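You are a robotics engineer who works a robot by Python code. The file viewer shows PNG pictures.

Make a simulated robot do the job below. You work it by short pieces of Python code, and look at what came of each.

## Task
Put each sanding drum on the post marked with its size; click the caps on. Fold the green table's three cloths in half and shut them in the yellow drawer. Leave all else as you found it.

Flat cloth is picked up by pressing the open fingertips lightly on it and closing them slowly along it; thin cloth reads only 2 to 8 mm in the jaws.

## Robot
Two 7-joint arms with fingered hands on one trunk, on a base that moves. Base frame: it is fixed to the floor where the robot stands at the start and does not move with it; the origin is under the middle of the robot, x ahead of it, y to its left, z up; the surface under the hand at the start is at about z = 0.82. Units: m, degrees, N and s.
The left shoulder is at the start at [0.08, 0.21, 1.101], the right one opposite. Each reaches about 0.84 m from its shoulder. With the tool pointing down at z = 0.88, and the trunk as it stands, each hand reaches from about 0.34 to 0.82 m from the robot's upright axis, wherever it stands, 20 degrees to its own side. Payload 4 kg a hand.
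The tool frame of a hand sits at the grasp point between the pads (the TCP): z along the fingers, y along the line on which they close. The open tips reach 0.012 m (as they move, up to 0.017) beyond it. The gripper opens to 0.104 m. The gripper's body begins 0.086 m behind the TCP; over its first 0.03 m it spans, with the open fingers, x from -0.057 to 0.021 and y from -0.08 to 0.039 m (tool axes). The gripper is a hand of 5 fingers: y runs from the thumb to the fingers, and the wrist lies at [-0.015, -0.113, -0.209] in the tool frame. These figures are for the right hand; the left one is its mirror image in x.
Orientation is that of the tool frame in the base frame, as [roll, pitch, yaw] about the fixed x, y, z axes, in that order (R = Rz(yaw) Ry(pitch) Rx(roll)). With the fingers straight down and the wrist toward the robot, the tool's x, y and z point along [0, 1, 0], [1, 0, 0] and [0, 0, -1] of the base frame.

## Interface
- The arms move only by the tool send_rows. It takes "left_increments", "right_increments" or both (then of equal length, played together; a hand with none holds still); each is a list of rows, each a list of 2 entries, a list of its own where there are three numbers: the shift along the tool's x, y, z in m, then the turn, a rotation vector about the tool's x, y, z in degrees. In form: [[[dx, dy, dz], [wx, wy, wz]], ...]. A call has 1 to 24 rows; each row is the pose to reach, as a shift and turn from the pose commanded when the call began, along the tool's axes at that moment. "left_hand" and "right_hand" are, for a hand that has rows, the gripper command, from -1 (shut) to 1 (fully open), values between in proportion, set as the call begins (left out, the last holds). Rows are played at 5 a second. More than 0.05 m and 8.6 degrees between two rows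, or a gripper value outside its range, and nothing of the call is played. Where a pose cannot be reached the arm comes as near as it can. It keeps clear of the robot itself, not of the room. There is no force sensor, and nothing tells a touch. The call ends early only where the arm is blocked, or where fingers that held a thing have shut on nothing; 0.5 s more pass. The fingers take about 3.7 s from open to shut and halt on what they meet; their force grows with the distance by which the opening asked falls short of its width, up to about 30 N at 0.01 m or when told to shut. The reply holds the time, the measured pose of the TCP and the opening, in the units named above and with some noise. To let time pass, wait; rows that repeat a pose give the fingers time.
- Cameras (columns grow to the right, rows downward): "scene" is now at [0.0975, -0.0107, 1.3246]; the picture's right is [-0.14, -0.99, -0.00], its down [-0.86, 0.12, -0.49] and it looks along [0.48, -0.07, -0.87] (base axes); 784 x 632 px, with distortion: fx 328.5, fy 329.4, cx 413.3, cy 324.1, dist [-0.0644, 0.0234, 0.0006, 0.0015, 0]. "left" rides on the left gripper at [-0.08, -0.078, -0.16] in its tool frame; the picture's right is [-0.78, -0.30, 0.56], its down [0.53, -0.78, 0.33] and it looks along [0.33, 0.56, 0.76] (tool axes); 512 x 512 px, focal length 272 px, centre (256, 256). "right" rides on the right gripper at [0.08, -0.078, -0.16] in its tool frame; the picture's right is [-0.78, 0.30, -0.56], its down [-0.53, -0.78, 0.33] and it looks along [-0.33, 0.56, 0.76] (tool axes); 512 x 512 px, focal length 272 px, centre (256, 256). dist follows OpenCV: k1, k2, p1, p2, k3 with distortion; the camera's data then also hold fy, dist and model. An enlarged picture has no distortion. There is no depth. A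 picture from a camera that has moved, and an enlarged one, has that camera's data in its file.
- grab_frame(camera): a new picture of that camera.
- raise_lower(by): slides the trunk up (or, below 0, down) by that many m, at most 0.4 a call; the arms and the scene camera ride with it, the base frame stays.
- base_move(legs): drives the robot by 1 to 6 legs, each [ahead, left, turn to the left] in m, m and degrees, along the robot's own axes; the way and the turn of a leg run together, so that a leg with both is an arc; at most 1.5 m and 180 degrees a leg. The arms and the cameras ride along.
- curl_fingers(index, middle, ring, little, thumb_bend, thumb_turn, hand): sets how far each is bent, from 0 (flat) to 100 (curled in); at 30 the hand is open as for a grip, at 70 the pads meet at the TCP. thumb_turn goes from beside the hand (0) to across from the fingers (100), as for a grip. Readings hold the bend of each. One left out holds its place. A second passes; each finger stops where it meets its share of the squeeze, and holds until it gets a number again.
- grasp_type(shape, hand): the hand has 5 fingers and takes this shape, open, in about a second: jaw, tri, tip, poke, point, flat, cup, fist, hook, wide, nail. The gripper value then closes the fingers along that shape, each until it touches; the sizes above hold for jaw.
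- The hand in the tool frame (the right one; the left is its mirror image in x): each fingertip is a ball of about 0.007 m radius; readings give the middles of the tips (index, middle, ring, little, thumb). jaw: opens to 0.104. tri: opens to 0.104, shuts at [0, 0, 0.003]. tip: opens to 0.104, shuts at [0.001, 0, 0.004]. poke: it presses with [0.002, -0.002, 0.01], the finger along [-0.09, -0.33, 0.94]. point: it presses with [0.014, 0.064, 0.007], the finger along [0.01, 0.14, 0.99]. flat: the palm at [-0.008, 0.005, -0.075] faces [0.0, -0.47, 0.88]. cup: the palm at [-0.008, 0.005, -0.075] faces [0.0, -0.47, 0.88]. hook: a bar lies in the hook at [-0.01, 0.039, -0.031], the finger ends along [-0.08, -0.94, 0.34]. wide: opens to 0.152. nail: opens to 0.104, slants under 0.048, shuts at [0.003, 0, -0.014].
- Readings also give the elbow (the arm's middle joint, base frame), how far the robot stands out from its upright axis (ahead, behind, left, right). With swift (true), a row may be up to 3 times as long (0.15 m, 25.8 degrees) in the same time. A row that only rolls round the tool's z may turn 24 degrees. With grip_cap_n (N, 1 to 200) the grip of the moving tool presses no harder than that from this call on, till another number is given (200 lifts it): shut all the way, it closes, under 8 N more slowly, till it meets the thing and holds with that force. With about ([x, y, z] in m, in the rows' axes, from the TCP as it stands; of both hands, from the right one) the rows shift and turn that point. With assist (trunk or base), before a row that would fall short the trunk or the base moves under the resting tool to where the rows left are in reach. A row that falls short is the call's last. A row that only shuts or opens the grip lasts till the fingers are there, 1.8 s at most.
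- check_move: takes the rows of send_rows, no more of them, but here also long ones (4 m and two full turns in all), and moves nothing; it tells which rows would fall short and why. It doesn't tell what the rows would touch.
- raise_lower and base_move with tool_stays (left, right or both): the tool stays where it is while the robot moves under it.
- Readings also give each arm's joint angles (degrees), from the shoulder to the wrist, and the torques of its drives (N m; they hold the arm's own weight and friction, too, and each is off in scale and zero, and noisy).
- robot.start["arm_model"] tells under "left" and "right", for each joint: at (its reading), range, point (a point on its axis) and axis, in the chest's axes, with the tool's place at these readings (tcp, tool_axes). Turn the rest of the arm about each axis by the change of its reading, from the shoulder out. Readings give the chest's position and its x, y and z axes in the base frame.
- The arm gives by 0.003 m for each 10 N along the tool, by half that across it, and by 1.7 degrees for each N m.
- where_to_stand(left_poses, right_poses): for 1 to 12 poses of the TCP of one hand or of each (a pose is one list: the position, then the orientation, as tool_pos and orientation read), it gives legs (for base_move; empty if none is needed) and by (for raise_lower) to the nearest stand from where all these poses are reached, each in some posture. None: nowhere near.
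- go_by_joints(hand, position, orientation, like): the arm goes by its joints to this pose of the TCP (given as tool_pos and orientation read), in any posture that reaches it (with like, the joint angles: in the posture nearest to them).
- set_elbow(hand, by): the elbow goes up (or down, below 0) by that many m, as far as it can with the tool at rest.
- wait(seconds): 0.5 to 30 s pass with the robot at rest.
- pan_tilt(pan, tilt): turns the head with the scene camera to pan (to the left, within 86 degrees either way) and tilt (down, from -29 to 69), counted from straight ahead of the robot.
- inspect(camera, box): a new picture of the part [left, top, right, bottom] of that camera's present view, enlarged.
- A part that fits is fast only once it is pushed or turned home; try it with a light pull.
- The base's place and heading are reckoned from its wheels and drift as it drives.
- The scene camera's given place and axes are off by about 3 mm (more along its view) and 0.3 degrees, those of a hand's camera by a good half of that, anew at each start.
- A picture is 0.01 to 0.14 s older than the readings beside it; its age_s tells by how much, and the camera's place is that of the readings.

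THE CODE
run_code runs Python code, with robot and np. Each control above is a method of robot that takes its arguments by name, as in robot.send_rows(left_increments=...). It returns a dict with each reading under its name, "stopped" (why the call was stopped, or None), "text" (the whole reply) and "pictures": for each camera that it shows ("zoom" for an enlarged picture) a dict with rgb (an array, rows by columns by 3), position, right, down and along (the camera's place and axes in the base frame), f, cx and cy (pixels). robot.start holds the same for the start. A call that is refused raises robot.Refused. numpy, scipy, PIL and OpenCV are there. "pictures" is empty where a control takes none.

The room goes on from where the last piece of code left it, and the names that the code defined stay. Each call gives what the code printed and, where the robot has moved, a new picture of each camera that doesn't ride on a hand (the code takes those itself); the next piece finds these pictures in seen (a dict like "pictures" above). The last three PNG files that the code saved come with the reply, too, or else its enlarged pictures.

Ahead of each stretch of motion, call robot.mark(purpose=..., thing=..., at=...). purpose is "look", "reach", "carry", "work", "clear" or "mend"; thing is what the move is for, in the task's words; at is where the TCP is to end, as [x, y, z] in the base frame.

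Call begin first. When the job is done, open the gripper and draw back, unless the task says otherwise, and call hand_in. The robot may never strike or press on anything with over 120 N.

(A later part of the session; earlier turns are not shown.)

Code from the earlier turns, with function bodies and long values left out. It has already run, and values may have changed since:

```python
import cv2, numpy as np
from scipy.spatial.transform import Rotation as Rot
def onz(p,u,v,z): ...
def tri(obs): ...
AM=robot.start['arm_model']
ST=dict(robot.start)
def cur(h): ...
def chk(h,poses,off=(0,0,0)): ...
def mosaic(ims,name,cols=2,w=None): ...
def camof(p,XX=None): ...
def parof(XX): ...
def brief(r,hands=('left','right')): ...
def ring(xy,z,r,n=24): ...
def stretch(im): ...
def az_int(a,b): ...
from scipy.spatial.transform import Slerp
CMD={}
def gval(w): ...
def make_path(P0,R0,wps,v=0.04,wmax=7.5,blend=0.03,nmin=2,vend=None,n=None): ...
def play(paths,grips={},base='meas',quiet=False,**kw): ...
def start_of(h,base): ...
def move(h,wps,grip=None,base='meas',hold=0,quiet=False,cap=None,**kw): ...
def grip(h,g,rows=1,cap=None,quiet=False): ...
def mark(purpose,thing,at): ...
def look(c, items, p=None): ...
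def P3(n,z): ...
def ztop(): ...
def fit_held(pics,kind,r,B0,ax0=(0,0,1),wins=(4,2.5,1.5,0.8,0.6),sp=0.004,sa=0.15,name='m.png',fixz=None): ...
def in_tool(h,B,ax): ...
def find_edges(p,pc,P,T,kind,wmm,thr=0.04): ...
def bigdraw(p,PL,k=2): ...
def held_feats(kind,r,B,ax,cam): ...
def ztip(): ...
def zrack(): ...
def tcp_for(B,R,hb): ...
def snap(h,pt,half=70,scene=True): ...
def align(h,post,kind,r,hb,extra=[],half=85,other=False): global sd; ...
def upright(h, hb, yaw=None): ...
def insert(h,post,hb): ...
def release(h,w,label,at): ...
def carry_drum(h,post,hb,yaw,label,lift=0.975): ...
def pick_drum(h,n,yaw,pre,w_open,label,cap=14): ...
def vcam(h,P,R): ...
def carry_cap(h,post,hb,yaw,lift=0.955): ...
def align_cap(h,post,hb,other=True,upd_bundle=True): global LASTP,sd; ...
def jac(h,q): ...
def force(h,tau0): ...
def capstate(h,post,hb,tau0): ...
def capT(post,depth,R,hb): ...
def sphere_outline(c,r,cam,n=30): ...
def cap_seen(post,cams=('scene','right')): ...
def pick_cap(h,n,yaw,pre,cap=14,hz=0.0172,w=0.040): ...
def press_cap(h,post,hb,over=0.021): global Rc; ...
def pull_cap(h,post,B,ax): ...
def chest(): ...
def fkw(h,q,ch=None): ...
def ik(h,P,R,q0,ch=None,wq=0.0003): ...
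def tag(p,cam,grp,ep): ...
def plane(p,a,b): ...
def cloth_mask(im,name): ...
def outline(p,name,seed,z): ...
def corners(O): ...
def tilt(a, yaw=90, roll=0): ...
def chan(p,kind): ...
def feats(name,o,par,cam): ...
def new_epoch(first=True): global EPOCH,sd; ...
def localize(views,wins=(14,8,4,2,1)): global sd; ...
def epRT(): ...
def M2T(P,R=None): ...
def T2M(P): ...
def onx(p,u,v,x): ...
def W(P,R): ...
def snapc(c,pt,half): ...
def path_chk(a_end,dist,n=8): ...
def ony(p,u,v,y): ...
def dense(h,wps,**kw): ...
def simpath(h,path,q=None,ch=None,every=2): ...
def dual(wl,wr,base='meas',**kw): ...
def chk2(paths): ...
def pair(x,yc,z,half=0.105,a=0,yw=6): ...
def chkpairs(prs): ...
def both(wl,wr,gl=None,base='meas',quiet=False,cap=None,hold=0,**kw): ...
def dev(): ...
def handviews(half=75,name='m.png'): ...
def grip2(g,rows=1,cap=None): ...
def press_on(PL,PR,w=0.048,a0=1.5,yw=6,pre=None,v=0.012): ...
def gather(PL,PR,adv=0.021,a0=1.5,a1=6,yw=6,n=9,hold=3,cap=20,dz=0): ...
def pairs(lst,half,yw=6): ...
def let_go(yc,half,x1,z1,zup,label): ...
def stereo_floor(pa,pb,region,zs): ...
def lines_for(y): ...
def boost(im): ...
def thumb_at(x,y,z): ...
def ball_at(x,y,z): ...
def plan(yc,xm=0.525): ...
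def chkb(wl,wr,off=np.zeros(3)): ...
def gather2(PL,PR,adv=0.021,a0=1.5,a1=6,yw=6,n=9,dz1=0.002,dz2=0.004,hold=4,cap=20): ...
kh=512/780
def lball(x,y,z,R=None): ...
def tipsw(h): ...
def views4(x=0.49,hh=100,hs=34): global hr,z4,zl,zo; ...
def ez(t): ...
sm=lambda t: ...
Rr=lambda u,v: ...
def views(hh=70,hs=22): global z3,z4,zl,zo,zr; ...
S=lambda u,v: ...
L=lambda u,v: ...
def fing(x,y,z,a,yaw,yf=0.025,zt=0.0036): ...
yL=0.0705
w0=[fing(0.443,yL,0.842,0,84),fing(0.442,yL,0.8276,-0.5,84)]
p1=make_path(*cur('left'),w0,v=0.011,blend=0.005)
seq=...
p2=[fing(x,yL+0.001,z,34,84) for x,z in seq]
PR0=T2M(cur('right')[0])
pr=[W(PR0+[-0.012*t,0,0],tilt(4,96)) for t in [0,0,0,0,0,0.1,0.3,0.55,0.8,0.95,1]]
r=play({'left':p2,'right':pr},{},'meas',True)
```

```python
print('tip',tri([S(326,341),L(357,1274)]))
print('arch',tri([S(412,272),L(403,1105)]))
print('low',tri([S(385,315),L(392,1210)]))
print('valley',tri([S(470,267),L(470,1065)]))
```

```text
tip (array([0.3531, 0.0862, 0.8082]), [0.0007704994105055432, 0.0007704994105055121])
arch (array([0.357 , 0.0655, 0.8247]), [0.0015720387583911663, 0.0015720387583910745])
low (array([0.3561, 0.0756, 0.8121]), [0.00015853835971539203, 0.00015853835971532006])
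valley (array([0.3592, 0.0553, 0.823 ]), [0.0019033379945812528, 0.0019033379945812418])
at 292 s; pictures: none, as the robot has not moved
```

```python
yy=0.0705
seq=[(0.381,0.8282,37,0.026),(0.381,0.8282,41,0.0255),(0.380,0.8284,44,0.023),(0.379,0.8286,45,0.020),(0.378,0.8288,45,0.017),(0.376,0.829,45,0.014),(0.374,0.8295,44,0.011),(0.372,0.8305,42,0.008),(0.371,0.832,40,0.006),(0.370,0.834,38,0.005),(0.370,0.835,37,0.005)]
p2=[fing(x,yy,z,a,86,yf) for x,z,a,yf in seq]
for s,(P,R) in zip(seq,p2): print(s,T2M(P+R@np.array([0,-s[3]-0.001,0.0028])))
print(chk('left',p2)['text'].split('\n')[0]);print(AM['left']['range'])
```

```text
(0.381, 0.8282, 37, 0.026) [0.3383 0.0735 0.7969]
(0.381, 0.8282, 41, 0.0255) [0.3413 0.0733 0.7947]
(0.38, 0.8284, 44, 0.023) [0.3457 0.0729 0.7963]
(0.379, 0.8286, 45, 0.02) [0.3495 0.0726 0.8002]
(0.378, 0.8288, 45, 0.017) [0.3527 0.0723 0.8046]
(0.376, 0.829, 45, 0.014) [0.355  0.072  0.8091]
(0.374, 0.8295, 44, 0.011) [0.3569 0.0717 0.8141]
(0.372, 0.8305, 42, 0.008) [0.3589 0.0714 0.8197]
(0.371, 0.832, 40, 0.006) [0.3606 0.0712 0.8243]
(0.37, 0.834, 38, 0.005) [0.3609 0.0711 0.8279]
(0.37, 0.835, 37, 0.005) [0.3608 0.0711 0.829 ]
every row is in reach
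[[-107.0, 107.0], [-66.0, 124.0], [-147.0, 147.0], [2.0, 147.0], [-164.0, 164.0], [-115.0, 115.0], [-172.0, 172.0]]
at 292 s; pictures: scene
```

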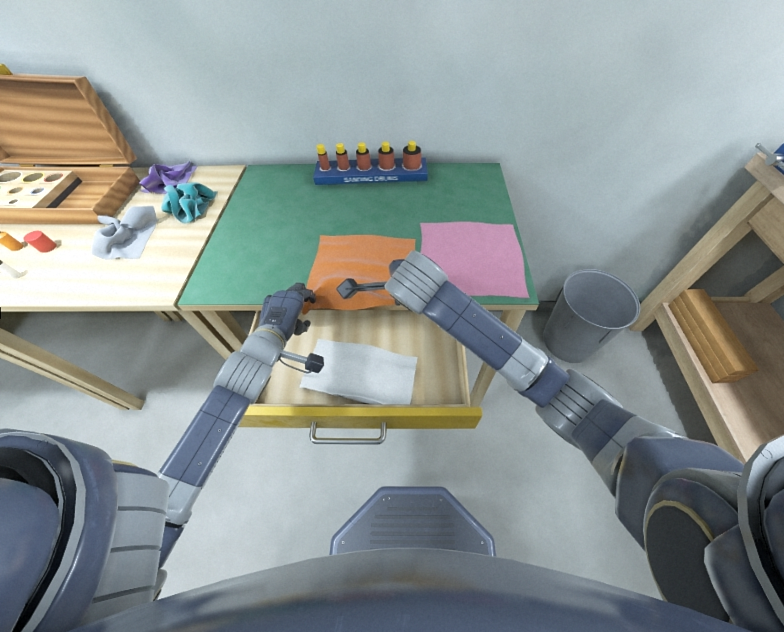

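```python
mark('work','orange cloth',p2[-1][0])
pa=[fing(0.381,yy,0.8282,a,y,0.0265) for a,y in[(37,84.5),(41,85.5),(44,86)]]
r=play({'left':pa},{},'cmd',True);print(r['stopped'])
seq=[(0.380,0.8286,45,0.022),(0.379,0.8288,45,0.019),(0.377,0.829,45,0.016),(0.375,0.8293,45,0.013),(0.373,0.830,44,0.010),(0.371,0.831,43,0.007),(0.370,0.8325,42,0.005),(0.370,0.834,41,0.005),(0.370,0.835,40,0.005)]
p2=[fing(x,yy,z,a,86,yf) for x,z,a,yf in seq]
r=play({'left':p2},{'left':-1},'cmd',False,grip_cap_n=14);dev();print(tipsw('left'),ST['left_bend'])
views(70,24)
```

```text
None
t 295.3 stopped None
  left [0.3637, 0.0724, 0.832] [140.4, 0.0, 85.7] w 0.0122 elb [-0.098, 0.277, 0.966] q [89.1, 45.0, -121.6, 103.3, -45.3, -28.6, 89.5]
  left model pos [0.3637 0.0703 0.832 ] cmd-meas [0.1702 0.6138 2.5438] w 0.0122 tips [[-0.0078, 0.019, 0.0027], [0.0091, 0.0201, 0.0032], [-0.0003, 0.0015, 0.0009]] F [13.  -6.9 -3.2]
  right model pos [ 0.359  -0.134   0.8532] cmd-meas [ 0.1002 -0.4363 -0.4   ] w 0.0 tips [[0.0078, -0.0013, 0.0023], [-0.0102, 0.0056, 0.0046], [-0.0004, -0.0008, 0.0023]] F [-8.9 -2.  -0.3]
[[0.3795 0.0614 0.842 ]
 [0.3818 0.0782 0.8423]
 [0.3654 0.0699 0.8323]] [61.0, 60.0, 95.0, 96.0, 74.0, 100.0]
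at 296 s; pictures: scene, m.png
```

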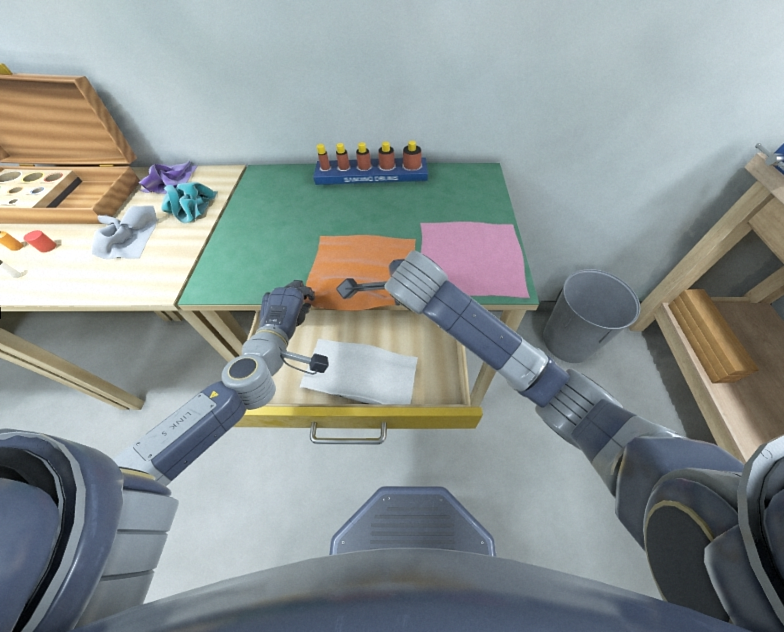

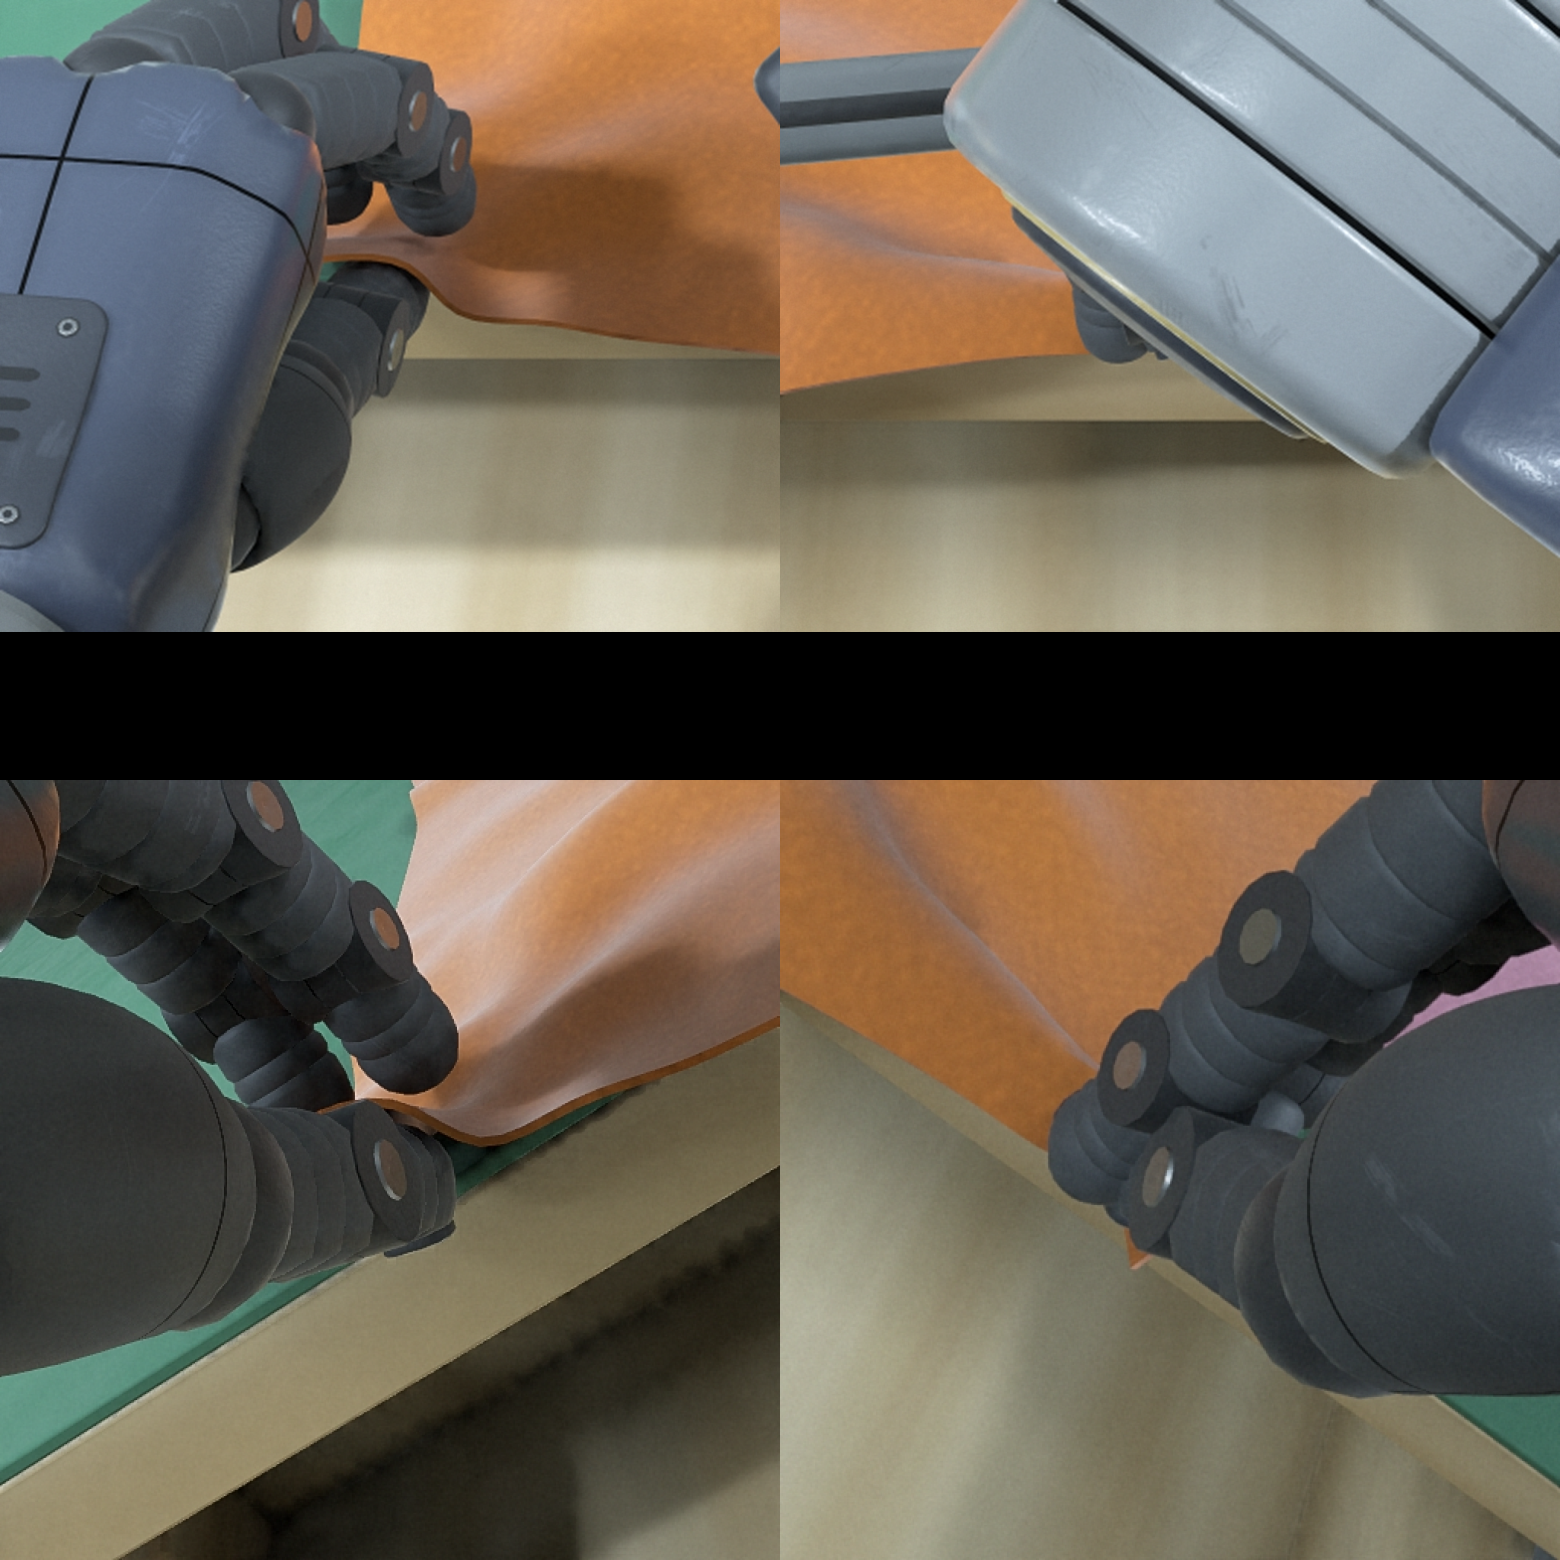

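```python
r=grip('left',-1,rows=2,cap=16)
views(50,20)
```

```text
t 296.5 stopped None
  left [0.3633, 0.073, 0.8322] [140.3, 0.0, 85.7] w 0.0 elb [-0.099, 0.277, 0.966] q [89.4, 45.0, -121.7, 103.3, -45.5, -28.4, 89.7]
  tips [[-0.0108, 0.0039, 0.0044], [0.0088, 0.0051, 0.0048], [0.0251, -0.0071, -0.055], [0.037, -0.0071, -0.0619], [0.0008, -0.0076, 0.004]] [68.0, 70.0, 95.0, 96.0, 70.0, 100.0]
at 298 s; pictures: scene, m.png
```

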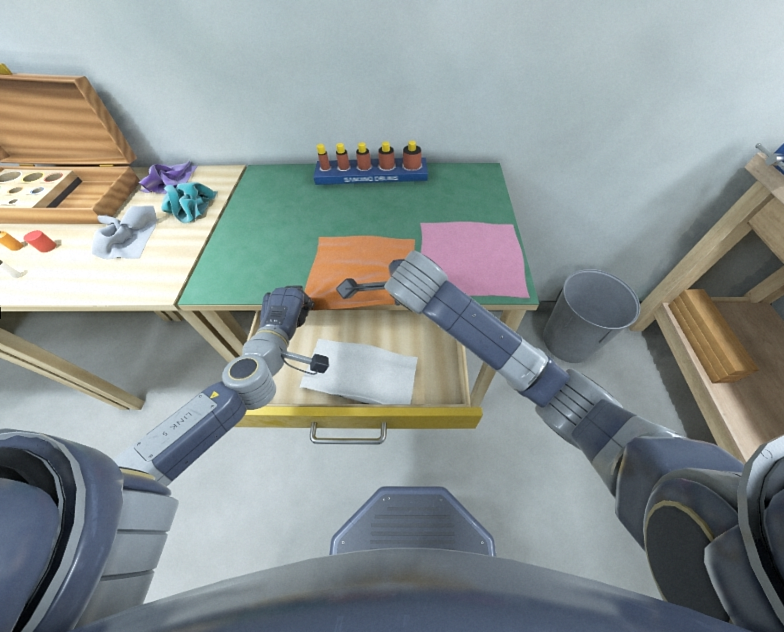

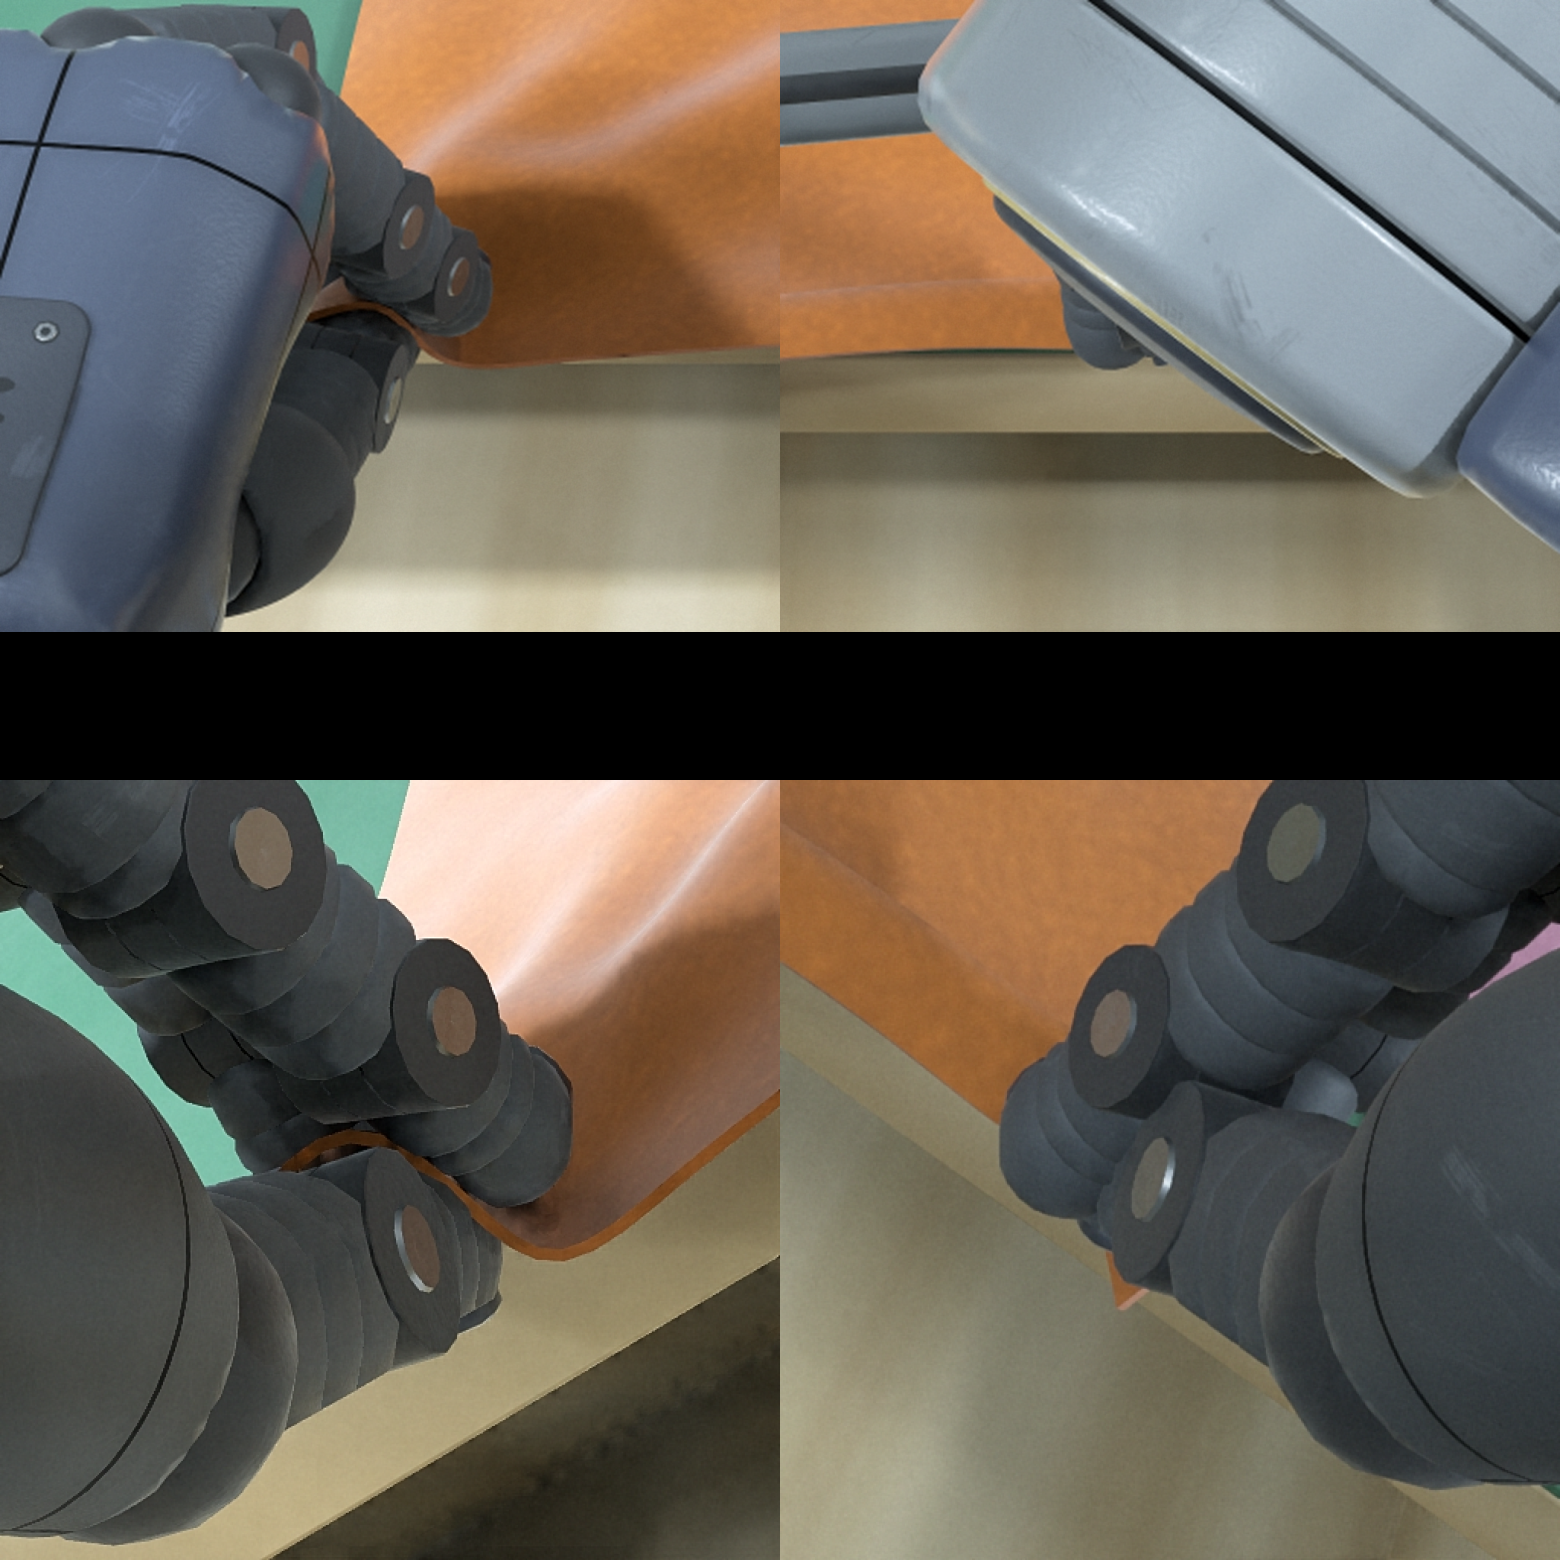

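```python
HO=0.107;YO=-0.033
lift=[(0.365,YO,0.90,22),(0.355,YO,1.0,12),(0.30,YO,1.055,8),(0.212,YO,1.01,5)]
wl,wr=pairs(lift,HO)
wr[0]=W([0.362,YO-HO+0.003,0.905],tilt(6,96));wr[1]=W([0.355,YO-HO,1.0],tilt(7,96))
pp=dual(wl,wr,v=0.024,blend=0.04);print(len(pp['left']),chk2(pp))
lay=[(0.215,YO,0.965,5),(0.345,YO,0.84,5),(0.29,YO,0.81,7),(0.228,YO,0.745,10)]
a,b=pairs(lay,HO);print(chkb(wl+a,wr+b))
q=simpath('left',pp['left'],every=4);q=simpath('right',pp['right'],every=4)
```

```text
17 ['every row is in reach']
['every row is in reach']
   3 [0.364 0.076 0.905] [  68.   83. -112.  113.   13.  -42.   79.] 0.0 elb [0.01  0.342 1.138]
   7 [0.351 0.076 0.993] [  66.  110. -102.  115.   55.  -40.   69.] 0.0 elb [0.014 0.323 1.274]
   11 [0.292 0.076 1.044] [ 77. 122. -89. 123.  80. -42.  57.] 0.0 elb [-0.046  0.313  1.326]
   15 [0.219 0.077 1.013] [ 88. 121. -87. 136.  74. -42.  63.] 0.0 elb [-0.093  0.319  1.322]
   16 [0.212 0.077 1.01 ] [ 88. 120. -88. 138.  73. -42.  63.] 0.0 elb [-0.097  0.32   1.32 ]
   3 [ 0.36  -0.135  0.921] [  4.  46. -53.  95.   7. -92.  46.] 0.0 elb [ 0.119 -0.393  0.956]
   7 [ 0.345 -0.138  1.002] [   1.   56.  -47.  100.   13. -104.   46.] 0.0 elb [ 0.153 -0.381  0.993]
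   11 [ 0.286 -0.138  1.044] [   4.   69.  -57.  110.   27. -114.   61.] 0.0 elb [ 0.185 -0.401  1.052]
   15 [ 0.217 -0.137  1.013] [   8.   78.  -72.  120.   42. -114.   85.] 0.0 elb [ 0.197 -0.422  1.101]
   16 [ 0.211 -0.137  1.01 ] [   8.   78.  -73.  121.   43. -114.   87.] 0.0 elb [ 0.198 -0.422  1.105]
at 298 s; pictures: scene
```

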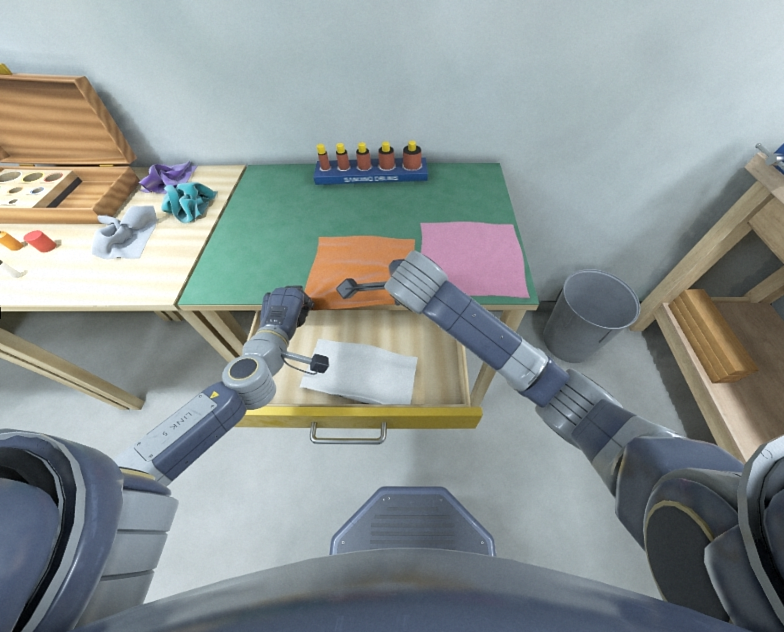

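```python
lift=[(0.372,YO,0.90,26),(0.378,YO,1.0,22),(0.35,YO,1.07,20),(0.275,YO,1.04,13),(0.218,YO,0.995,7)]
wl,wr=pairs(lift,HO)
wr[0]=W([0.368,YO-HO+0.003,0.905],tilt(9,96));wr[1]=W([0.378,YO-HO,1.0],tilt(16,96))
# same timing for both hands: interpolate way points row by row
def timed(h,wps,ns,base='meas'):
    P0,R0=start_of(h,base);Ps=[P0]+[w[0] for w in wps];Rs=Rot.from_matrix(np.array([R0]+[w[1] for w in wps]))
    T=np.r_[0,np.cumsum(ns)];from scipy.interpolate import PchipInterpolator
    Ps=np.array(Ps);f=PchipInterpolator(np.r_[-1,T,T[-1]+1],np.vstack([Ps[:1],Ps,Ps[-1:]]),axis=0);sl=Slerp(T,Rs)
    return [(f(t),sl(t).as_matrix()) for t in range(1,T[-1]+1)]
ns=[5,4,4,5,5]
pp={'left':timed('left',wl,ns),'right':timed('right',wr,ns)}
c=chk2(pp);print(c)
if c==['every row is in reach']:
    mark('carry','orange cloth',wr[-1][0])
    r=play(pp,{},'meas');dev()
    hl=snapc('left',None,None);hr=snapc('right',None,None);zo=snapc('scene',[0.22,-0.03,0.85],120);mosaic([hl,hr],'m.png',2,780);mosaic([zo],'m2.png',1,900)
```

```text
['every row is in reach']
t 303.1 stopped None
  left [0.2182, 0.0762, 0.9943] [172.9, 0.0, 83.7] w 0.0 elb [-0.084, 0.357, 1.19] q [86.2, 94.2, -85.0, 138.8, 61.2, -61.7, 55.9]
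  right [0.217, -0.1361, 0.9944] [172.9, 0.2, 95.8] w 0.0 elb [0.19, -0.42, 1.073] q [7.3, 72.1, -74.5, 121.3, 33.5, -115.2, 83.3]
  left model pos [0.2182 0.0733 0.9943] cmd-meas [-0.1822  0.659   0.7   ] w 0.0 tips [[-0.0084, 0.0019, 0.004], [0.0096, 0.0039, 0.0037], [0.0029, -0.0033, 0.003]] F [ 24.1  -2.7 -19.6]
  right model pos [ 0.2181 -0.139   0.9944] cmd-meas [-0.1175 -1.038   0.6   ] w 0.0 tips [[0.0085, -0.0015, 0.0021], [-0.0096, 0.0059, 0.0054], [-0.0007, -0.0003, 0.002]] F [  9.2   3.7 -14.2]
at 305 s; pictures: scene, m.png, m2.png
```

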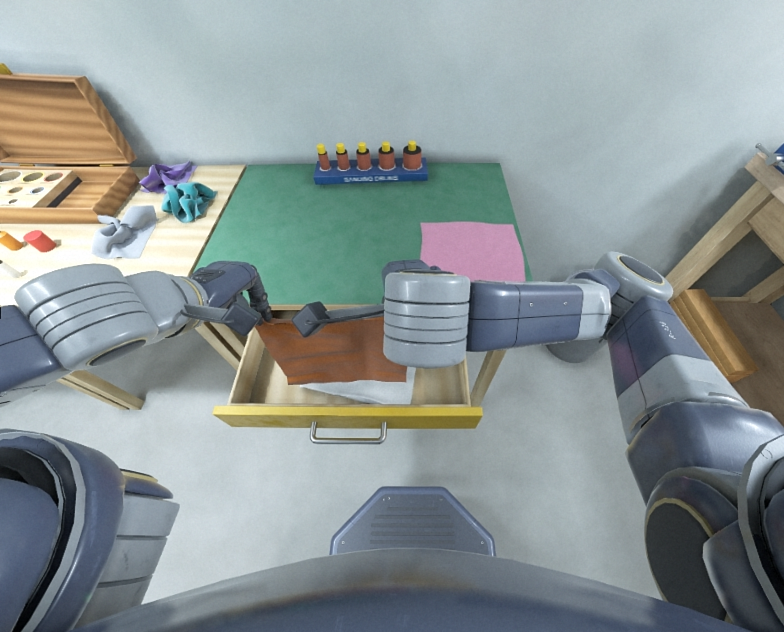

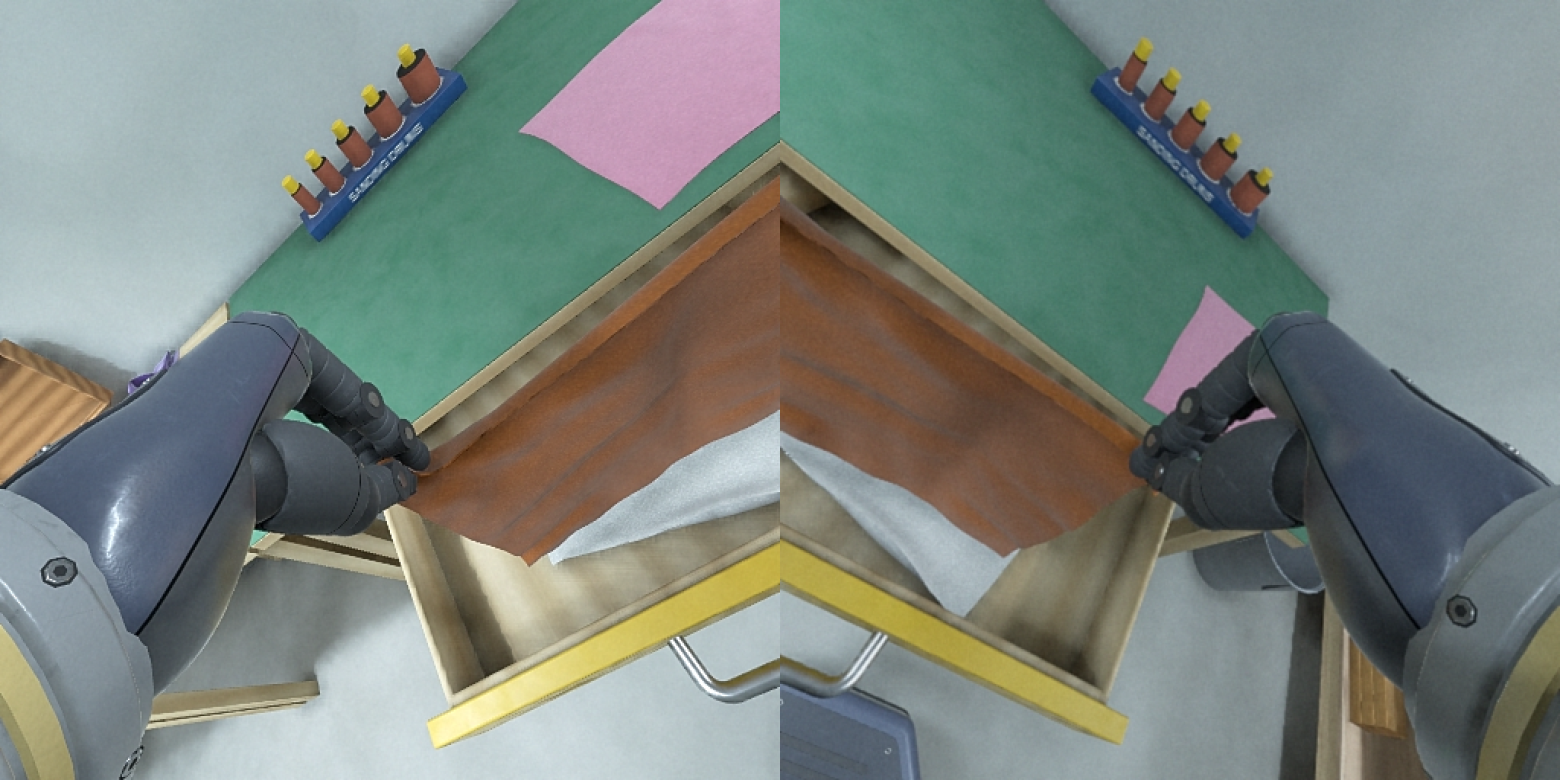

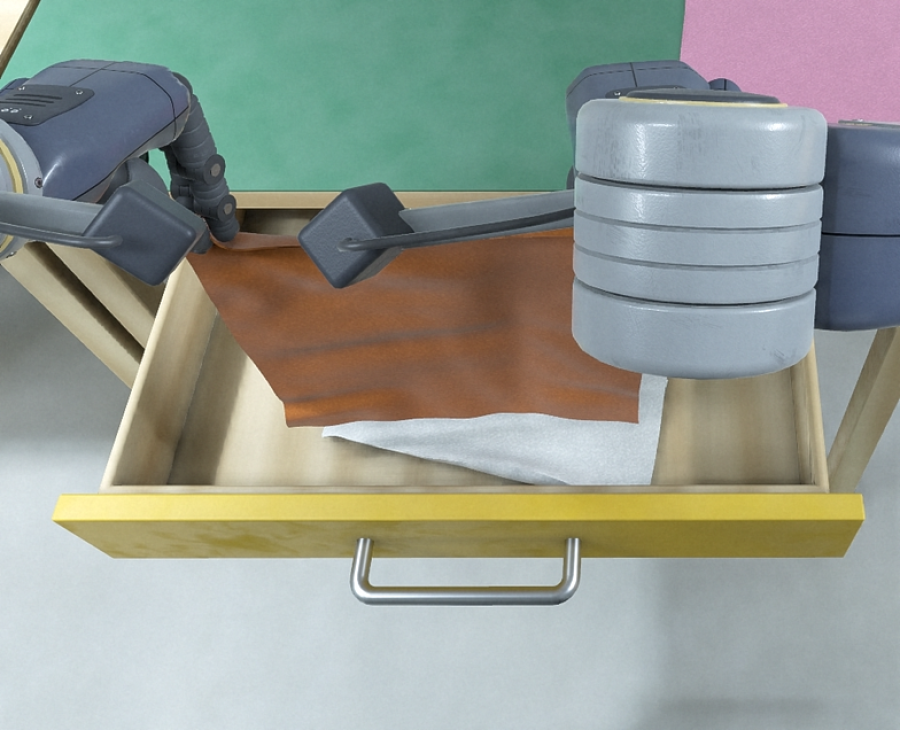

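```python
k9=784/900
bl=tri([(camof(zo),287*k9,427*k9),(camof(hl),528*kh,567*kh)]);br=tri([(camof(zo),639*k9,423*k9),(camof(hr),(1004-780)*kh,557*kh)])
print(bl,br)
z4=snapc('left',bl[0]+[0,-0.02,0.03],43);zl=snapc('scene',bl[0]+[0,-0.03,0.04],26);z3=snapc('right',br[0]+[0,0.02,0.03],43);z5=snapc('right',bl[0]+[0,-0.03,0.03],43)
mosaic([z4,zl,z3,z5],'m.png',2,700)
```

```text
(array([0.217 , 0.1097, 0.7457]), [0.002778324530192823, 0.0027783245301927634]) (array([ 0.2129, -0.1433,  0.7582]), [0.0005487115225082181, 0.0005487115225081769])
at 305 s; pictures: m.png
```

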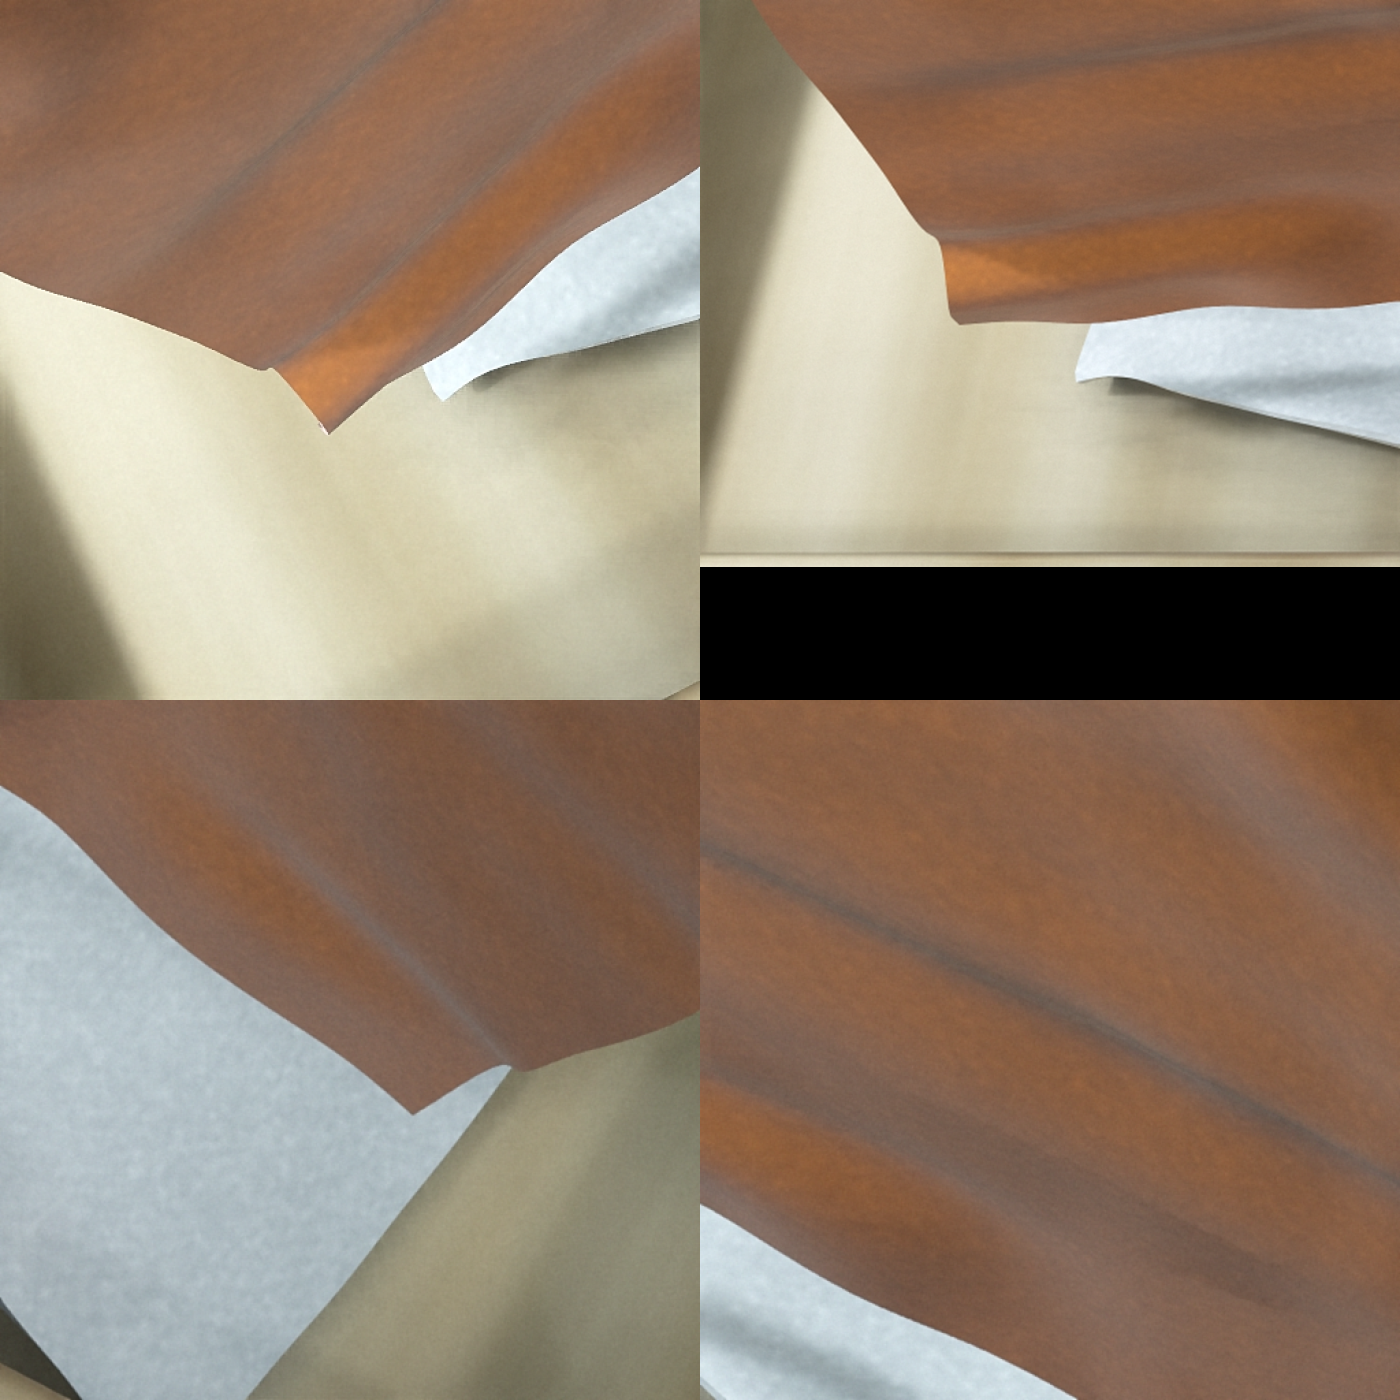

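```python
lay=[(0.217,-0.047,0.974,7),(0.232,-0.048,0.957,7),(0.29,-0.048,0.907,7),(0.350,-0.047,0.848,7),(0.303,-0.043,0.833,8),(0.262,-0.039,0.804,9),(0.238,-0.037,0.770,10),(0.232,-0.036,0.752,10)]
wl,wr=pairs(lay,HO)
ns=[3,2,4,5,4,3,3,3]
pp={'left':timed('left',wl,ns),'right':timed('right',wr,ns)}
c=chk2({h:p[:24] for h,p in pp.items()});print(c,chkb(wl,wr))
if c==['every row is in reach']:
    mark('work','orange cloth',wr[-1][0])
    r=play(pp,{},'meas');dev()
    zo=snapc('scene',[0.26,-0.03,0.73],80);z4=snapc('left',[0.25,0.06,0.73],125);z3=snapc('right',[0.25,-0.13,0.73],125);mosaic([z4,z3],'m.png',2,780);mosaic([zo],'m2.png',1,900)
```

```text
['every row is in reach'] ['every row is in reach']
t 311.8 stopped None
  left [0.2312, 0.0725, 0.7528] [170.3, 0.1, 83.9] w 0.0 elb [-0.11, 0.317, 1.021] q [92.6, 57.4, -135.0, 114.7, -5.4, -41.1, 65.5]
  right [0.23, -0.1404, 0.7525] [170.1, -0.1, 95.9] w 0.0 elb [0.125, -0.466, 0.986] q [21.1, 50.3, -116.6, 102.3, -3.1, -81.6, 98.3]
  left model pos [0.2312 0.0697 0.7528] cmd-meas [ 0.8017  1.2847 -0.8   ] w 0.0 tips [[-0.0084, 0.0019, 0.004], [0.0096, 0.0039, 0.0037], [0.0029, -0.0033, 0.003]] F [10.5 -6.2 -9.9]
  right model pos [ 0.2311 -0.1432  0.7525] cmd-meas [ 0.8664  0.1878 -0.5   ] w 0.0 tips [[0.0085, -0.0015, 0.0021], [-0.0096, 0.0059, 0.0054], [-0.0007, -0.0003, 0.002]] F [-3.9 -2.5 -6.5]
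at 312 s; pictures: scene, m.png, m2.png
```

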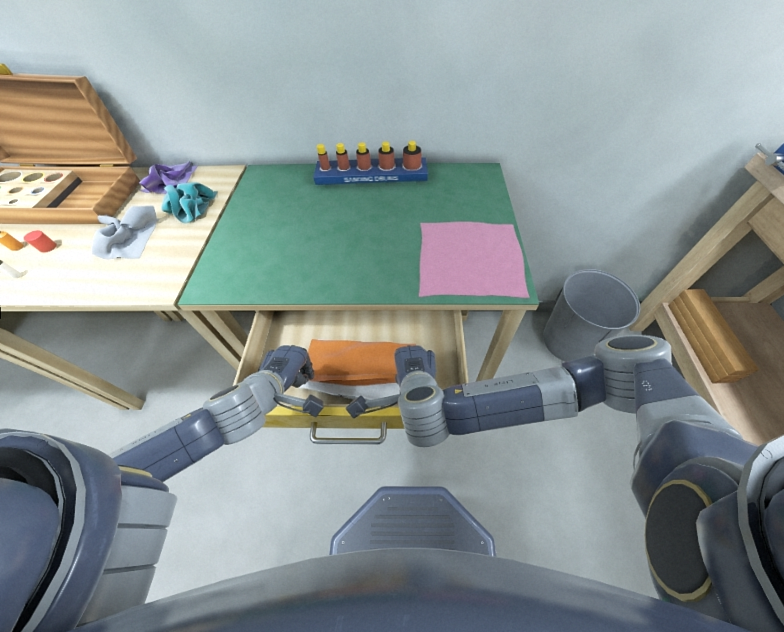

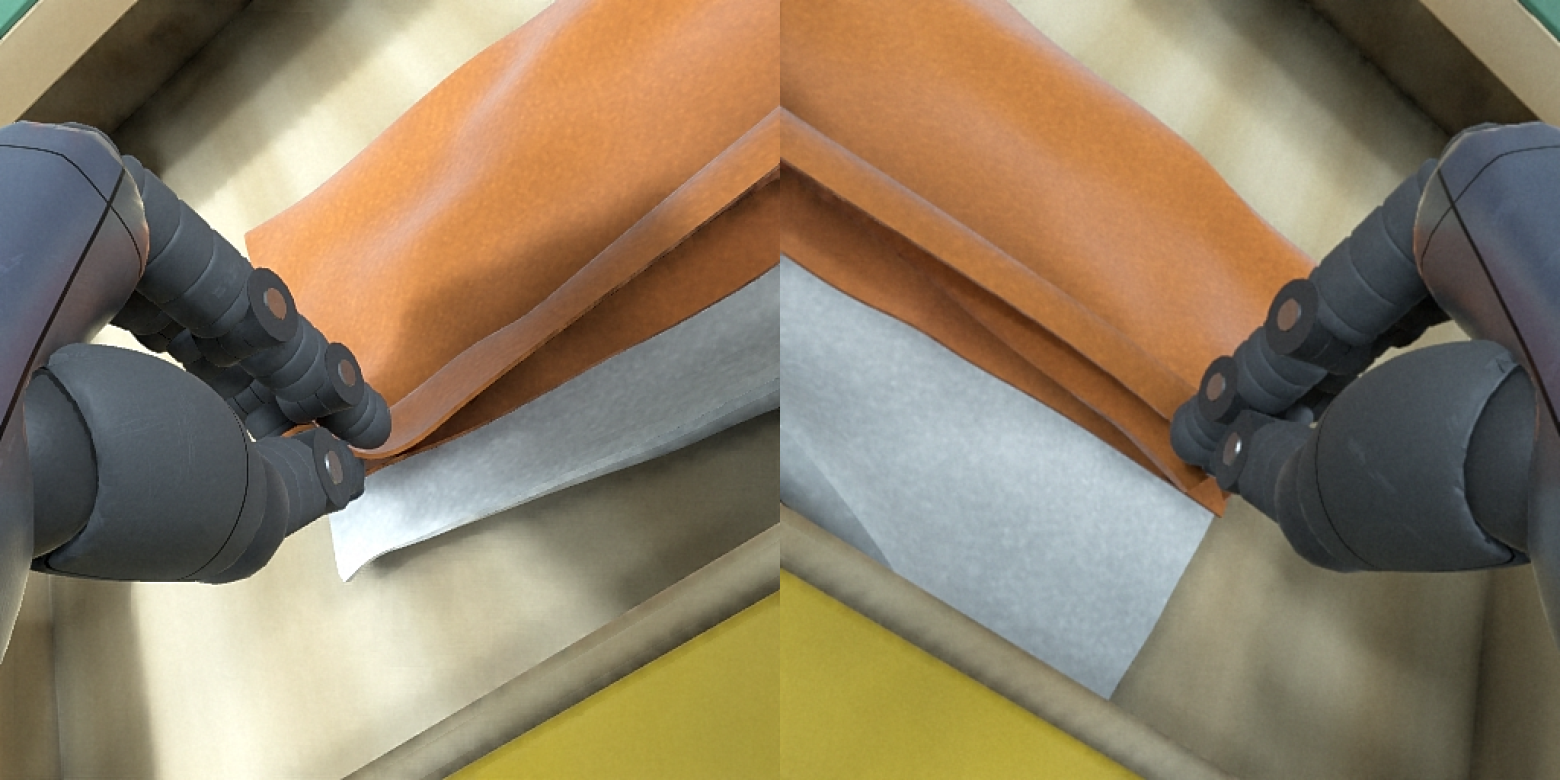

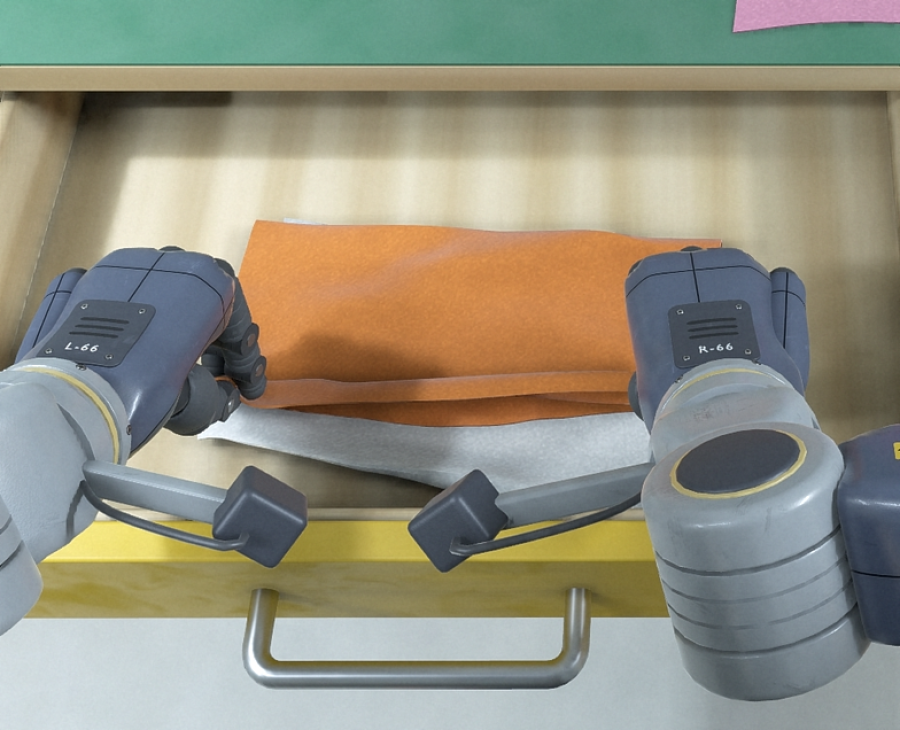

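```python
S=lambda u,v:(camof(zo),u*k9,v*k9);L=lambda u,v:(camof(z4),u*kh,v*kh);Rr=lambda u,v:(camof(z3),(u-780)*kh,v*kh)
print('fold L',tri([S(256,220),L(245,236)]),'fold R',onz(*S(722,240),0.727))
for u,v in[(365,475),(500,413),(640,340),(775,266)]: print('bottom edge L',onz(*L(u,v),0.726))
for u,v in[(1226,517),(1100,437),(920,330),(790,258)]: print('bottom edge R',onz(*Rr(u,v),0.726))
print('top edge',[onz(*S(u,v),0.742) for u,v in[(260,408),(350,402),(450,395),(600,391)]],[onz(*L(u,v),0.742) for u,v in[(450,415),(600,300),(775,168)]])
```

```text
fold L (array([0.3382, 0.0847, 0.7283]), [0.0006624477468610253, 0.0006624477468609928]) fold R [ 0.3271 -0.1652  0.727 ]
bottom edge L [0.2351 0.0765 0.726 ]
bottom edge L [0.2277 0.0388 0.726 ]
bottom edge L [0.2229 0.0038 0.726 ]
bottom edge L [ 0.2194 -0.0265  0.726 ]
bottom edge R [ 0.2304 -0.1595  0.726 ]
bottom edge R [ 0.2284 -0.1209  0.726 ]
bottom edge R [ 0.2244 -0.0732  0.726 ]
bottom edge R [ 0.2208 -0.0438  0.726 ]
top edge [array([0.2234, 0.06  , 0.742 ]), array([0.2267, 0.0167, 0.742 ]), array([ 0.2305, -0.0317,  0.742 ]), array([ 0.2327, -0.105 ,  0.742 ])] [array([0.2245, 0.0453, 0.742 ]), array([0.2264, 0.005 , 0.742 ]), array([ 0.228 , -0.0369,  0.742 ])]
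at 312 s; pictures: none, as the robot has not moved
```

```python
wl,wr=pairs([(0.235,-0.036,0.746,10)],HO)
mark('carry','orange cloth',wr[-1][0])
r=both(wl,wr,v=0.005,quiet=True)
wl,wr=pairs([(0.233,-0.036,0.752,9),(0.238,-0.036,0.815,6)],HO+0.002)
pp={'left':[CMD['left']]*4+timed('left',wl,[2,4],'cmd'),'right':[CMD['right']]*4+timed('right',wr,[2,4],'cmd')}
mark('clear','orange cloth',wr[-1][0])
r=play(pp,{'left':gval(0.036),'right':gval(0.036)},'cmd');dev()
zo=snapc('scene',[0.26,-0.03,0.73],80);z4=snapc('left',[0.27,0.04,0.73],125);z3=snapc('right',[0.27,-0.11,0.73],125);mosaic([z4,z3],'m.png',2,780);mosaic([zo],'m2.png',1,900)
```

```text
t 316.0 stopped None
  left [0.2382, 0.0769, 0.8149] [173.9, -0.2, 83.7] w 0.0372 elb [-0.07, 0.342, 1.076] q [83.8, 69.6, -124.2, 122.9, 13.6, -49.0, 63.8]
  right [0.2371, -0.1427, 0.8147] [173.8, 0.0, 95.3] w 0.0367 elb [0.139, -0.469, 1.006] q [20.3, 55.8, -105.7, 109.5, 9.5, -88.2, 90.0]
  left model pos [0.2382 0.0741 0.8149] cmd-meas [-0.1878 -1.1471  0.1   ] w 0.0372 tips [[-0.0087, 0.0252, 0.0042], [0.009, 0.0251, 0.0034], [-0.0008, -0.0267, 0.0031]] F [ 10.2  -7.9 -11. ]
  right model pos [ 0.2382 -0.1455  0.8147] cmd-meas [-0.2443  0.4559  0.3   ] w 0.0367 tips [[0.0086, 0.0249, 0.0043], [-0.0094, 0.025, 0.0035], [0.0, -0.0256, 0.0032]] F [-3.1  3.6 -7.4]
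at 316 s; pictures: scene, m.png, m2.png
```

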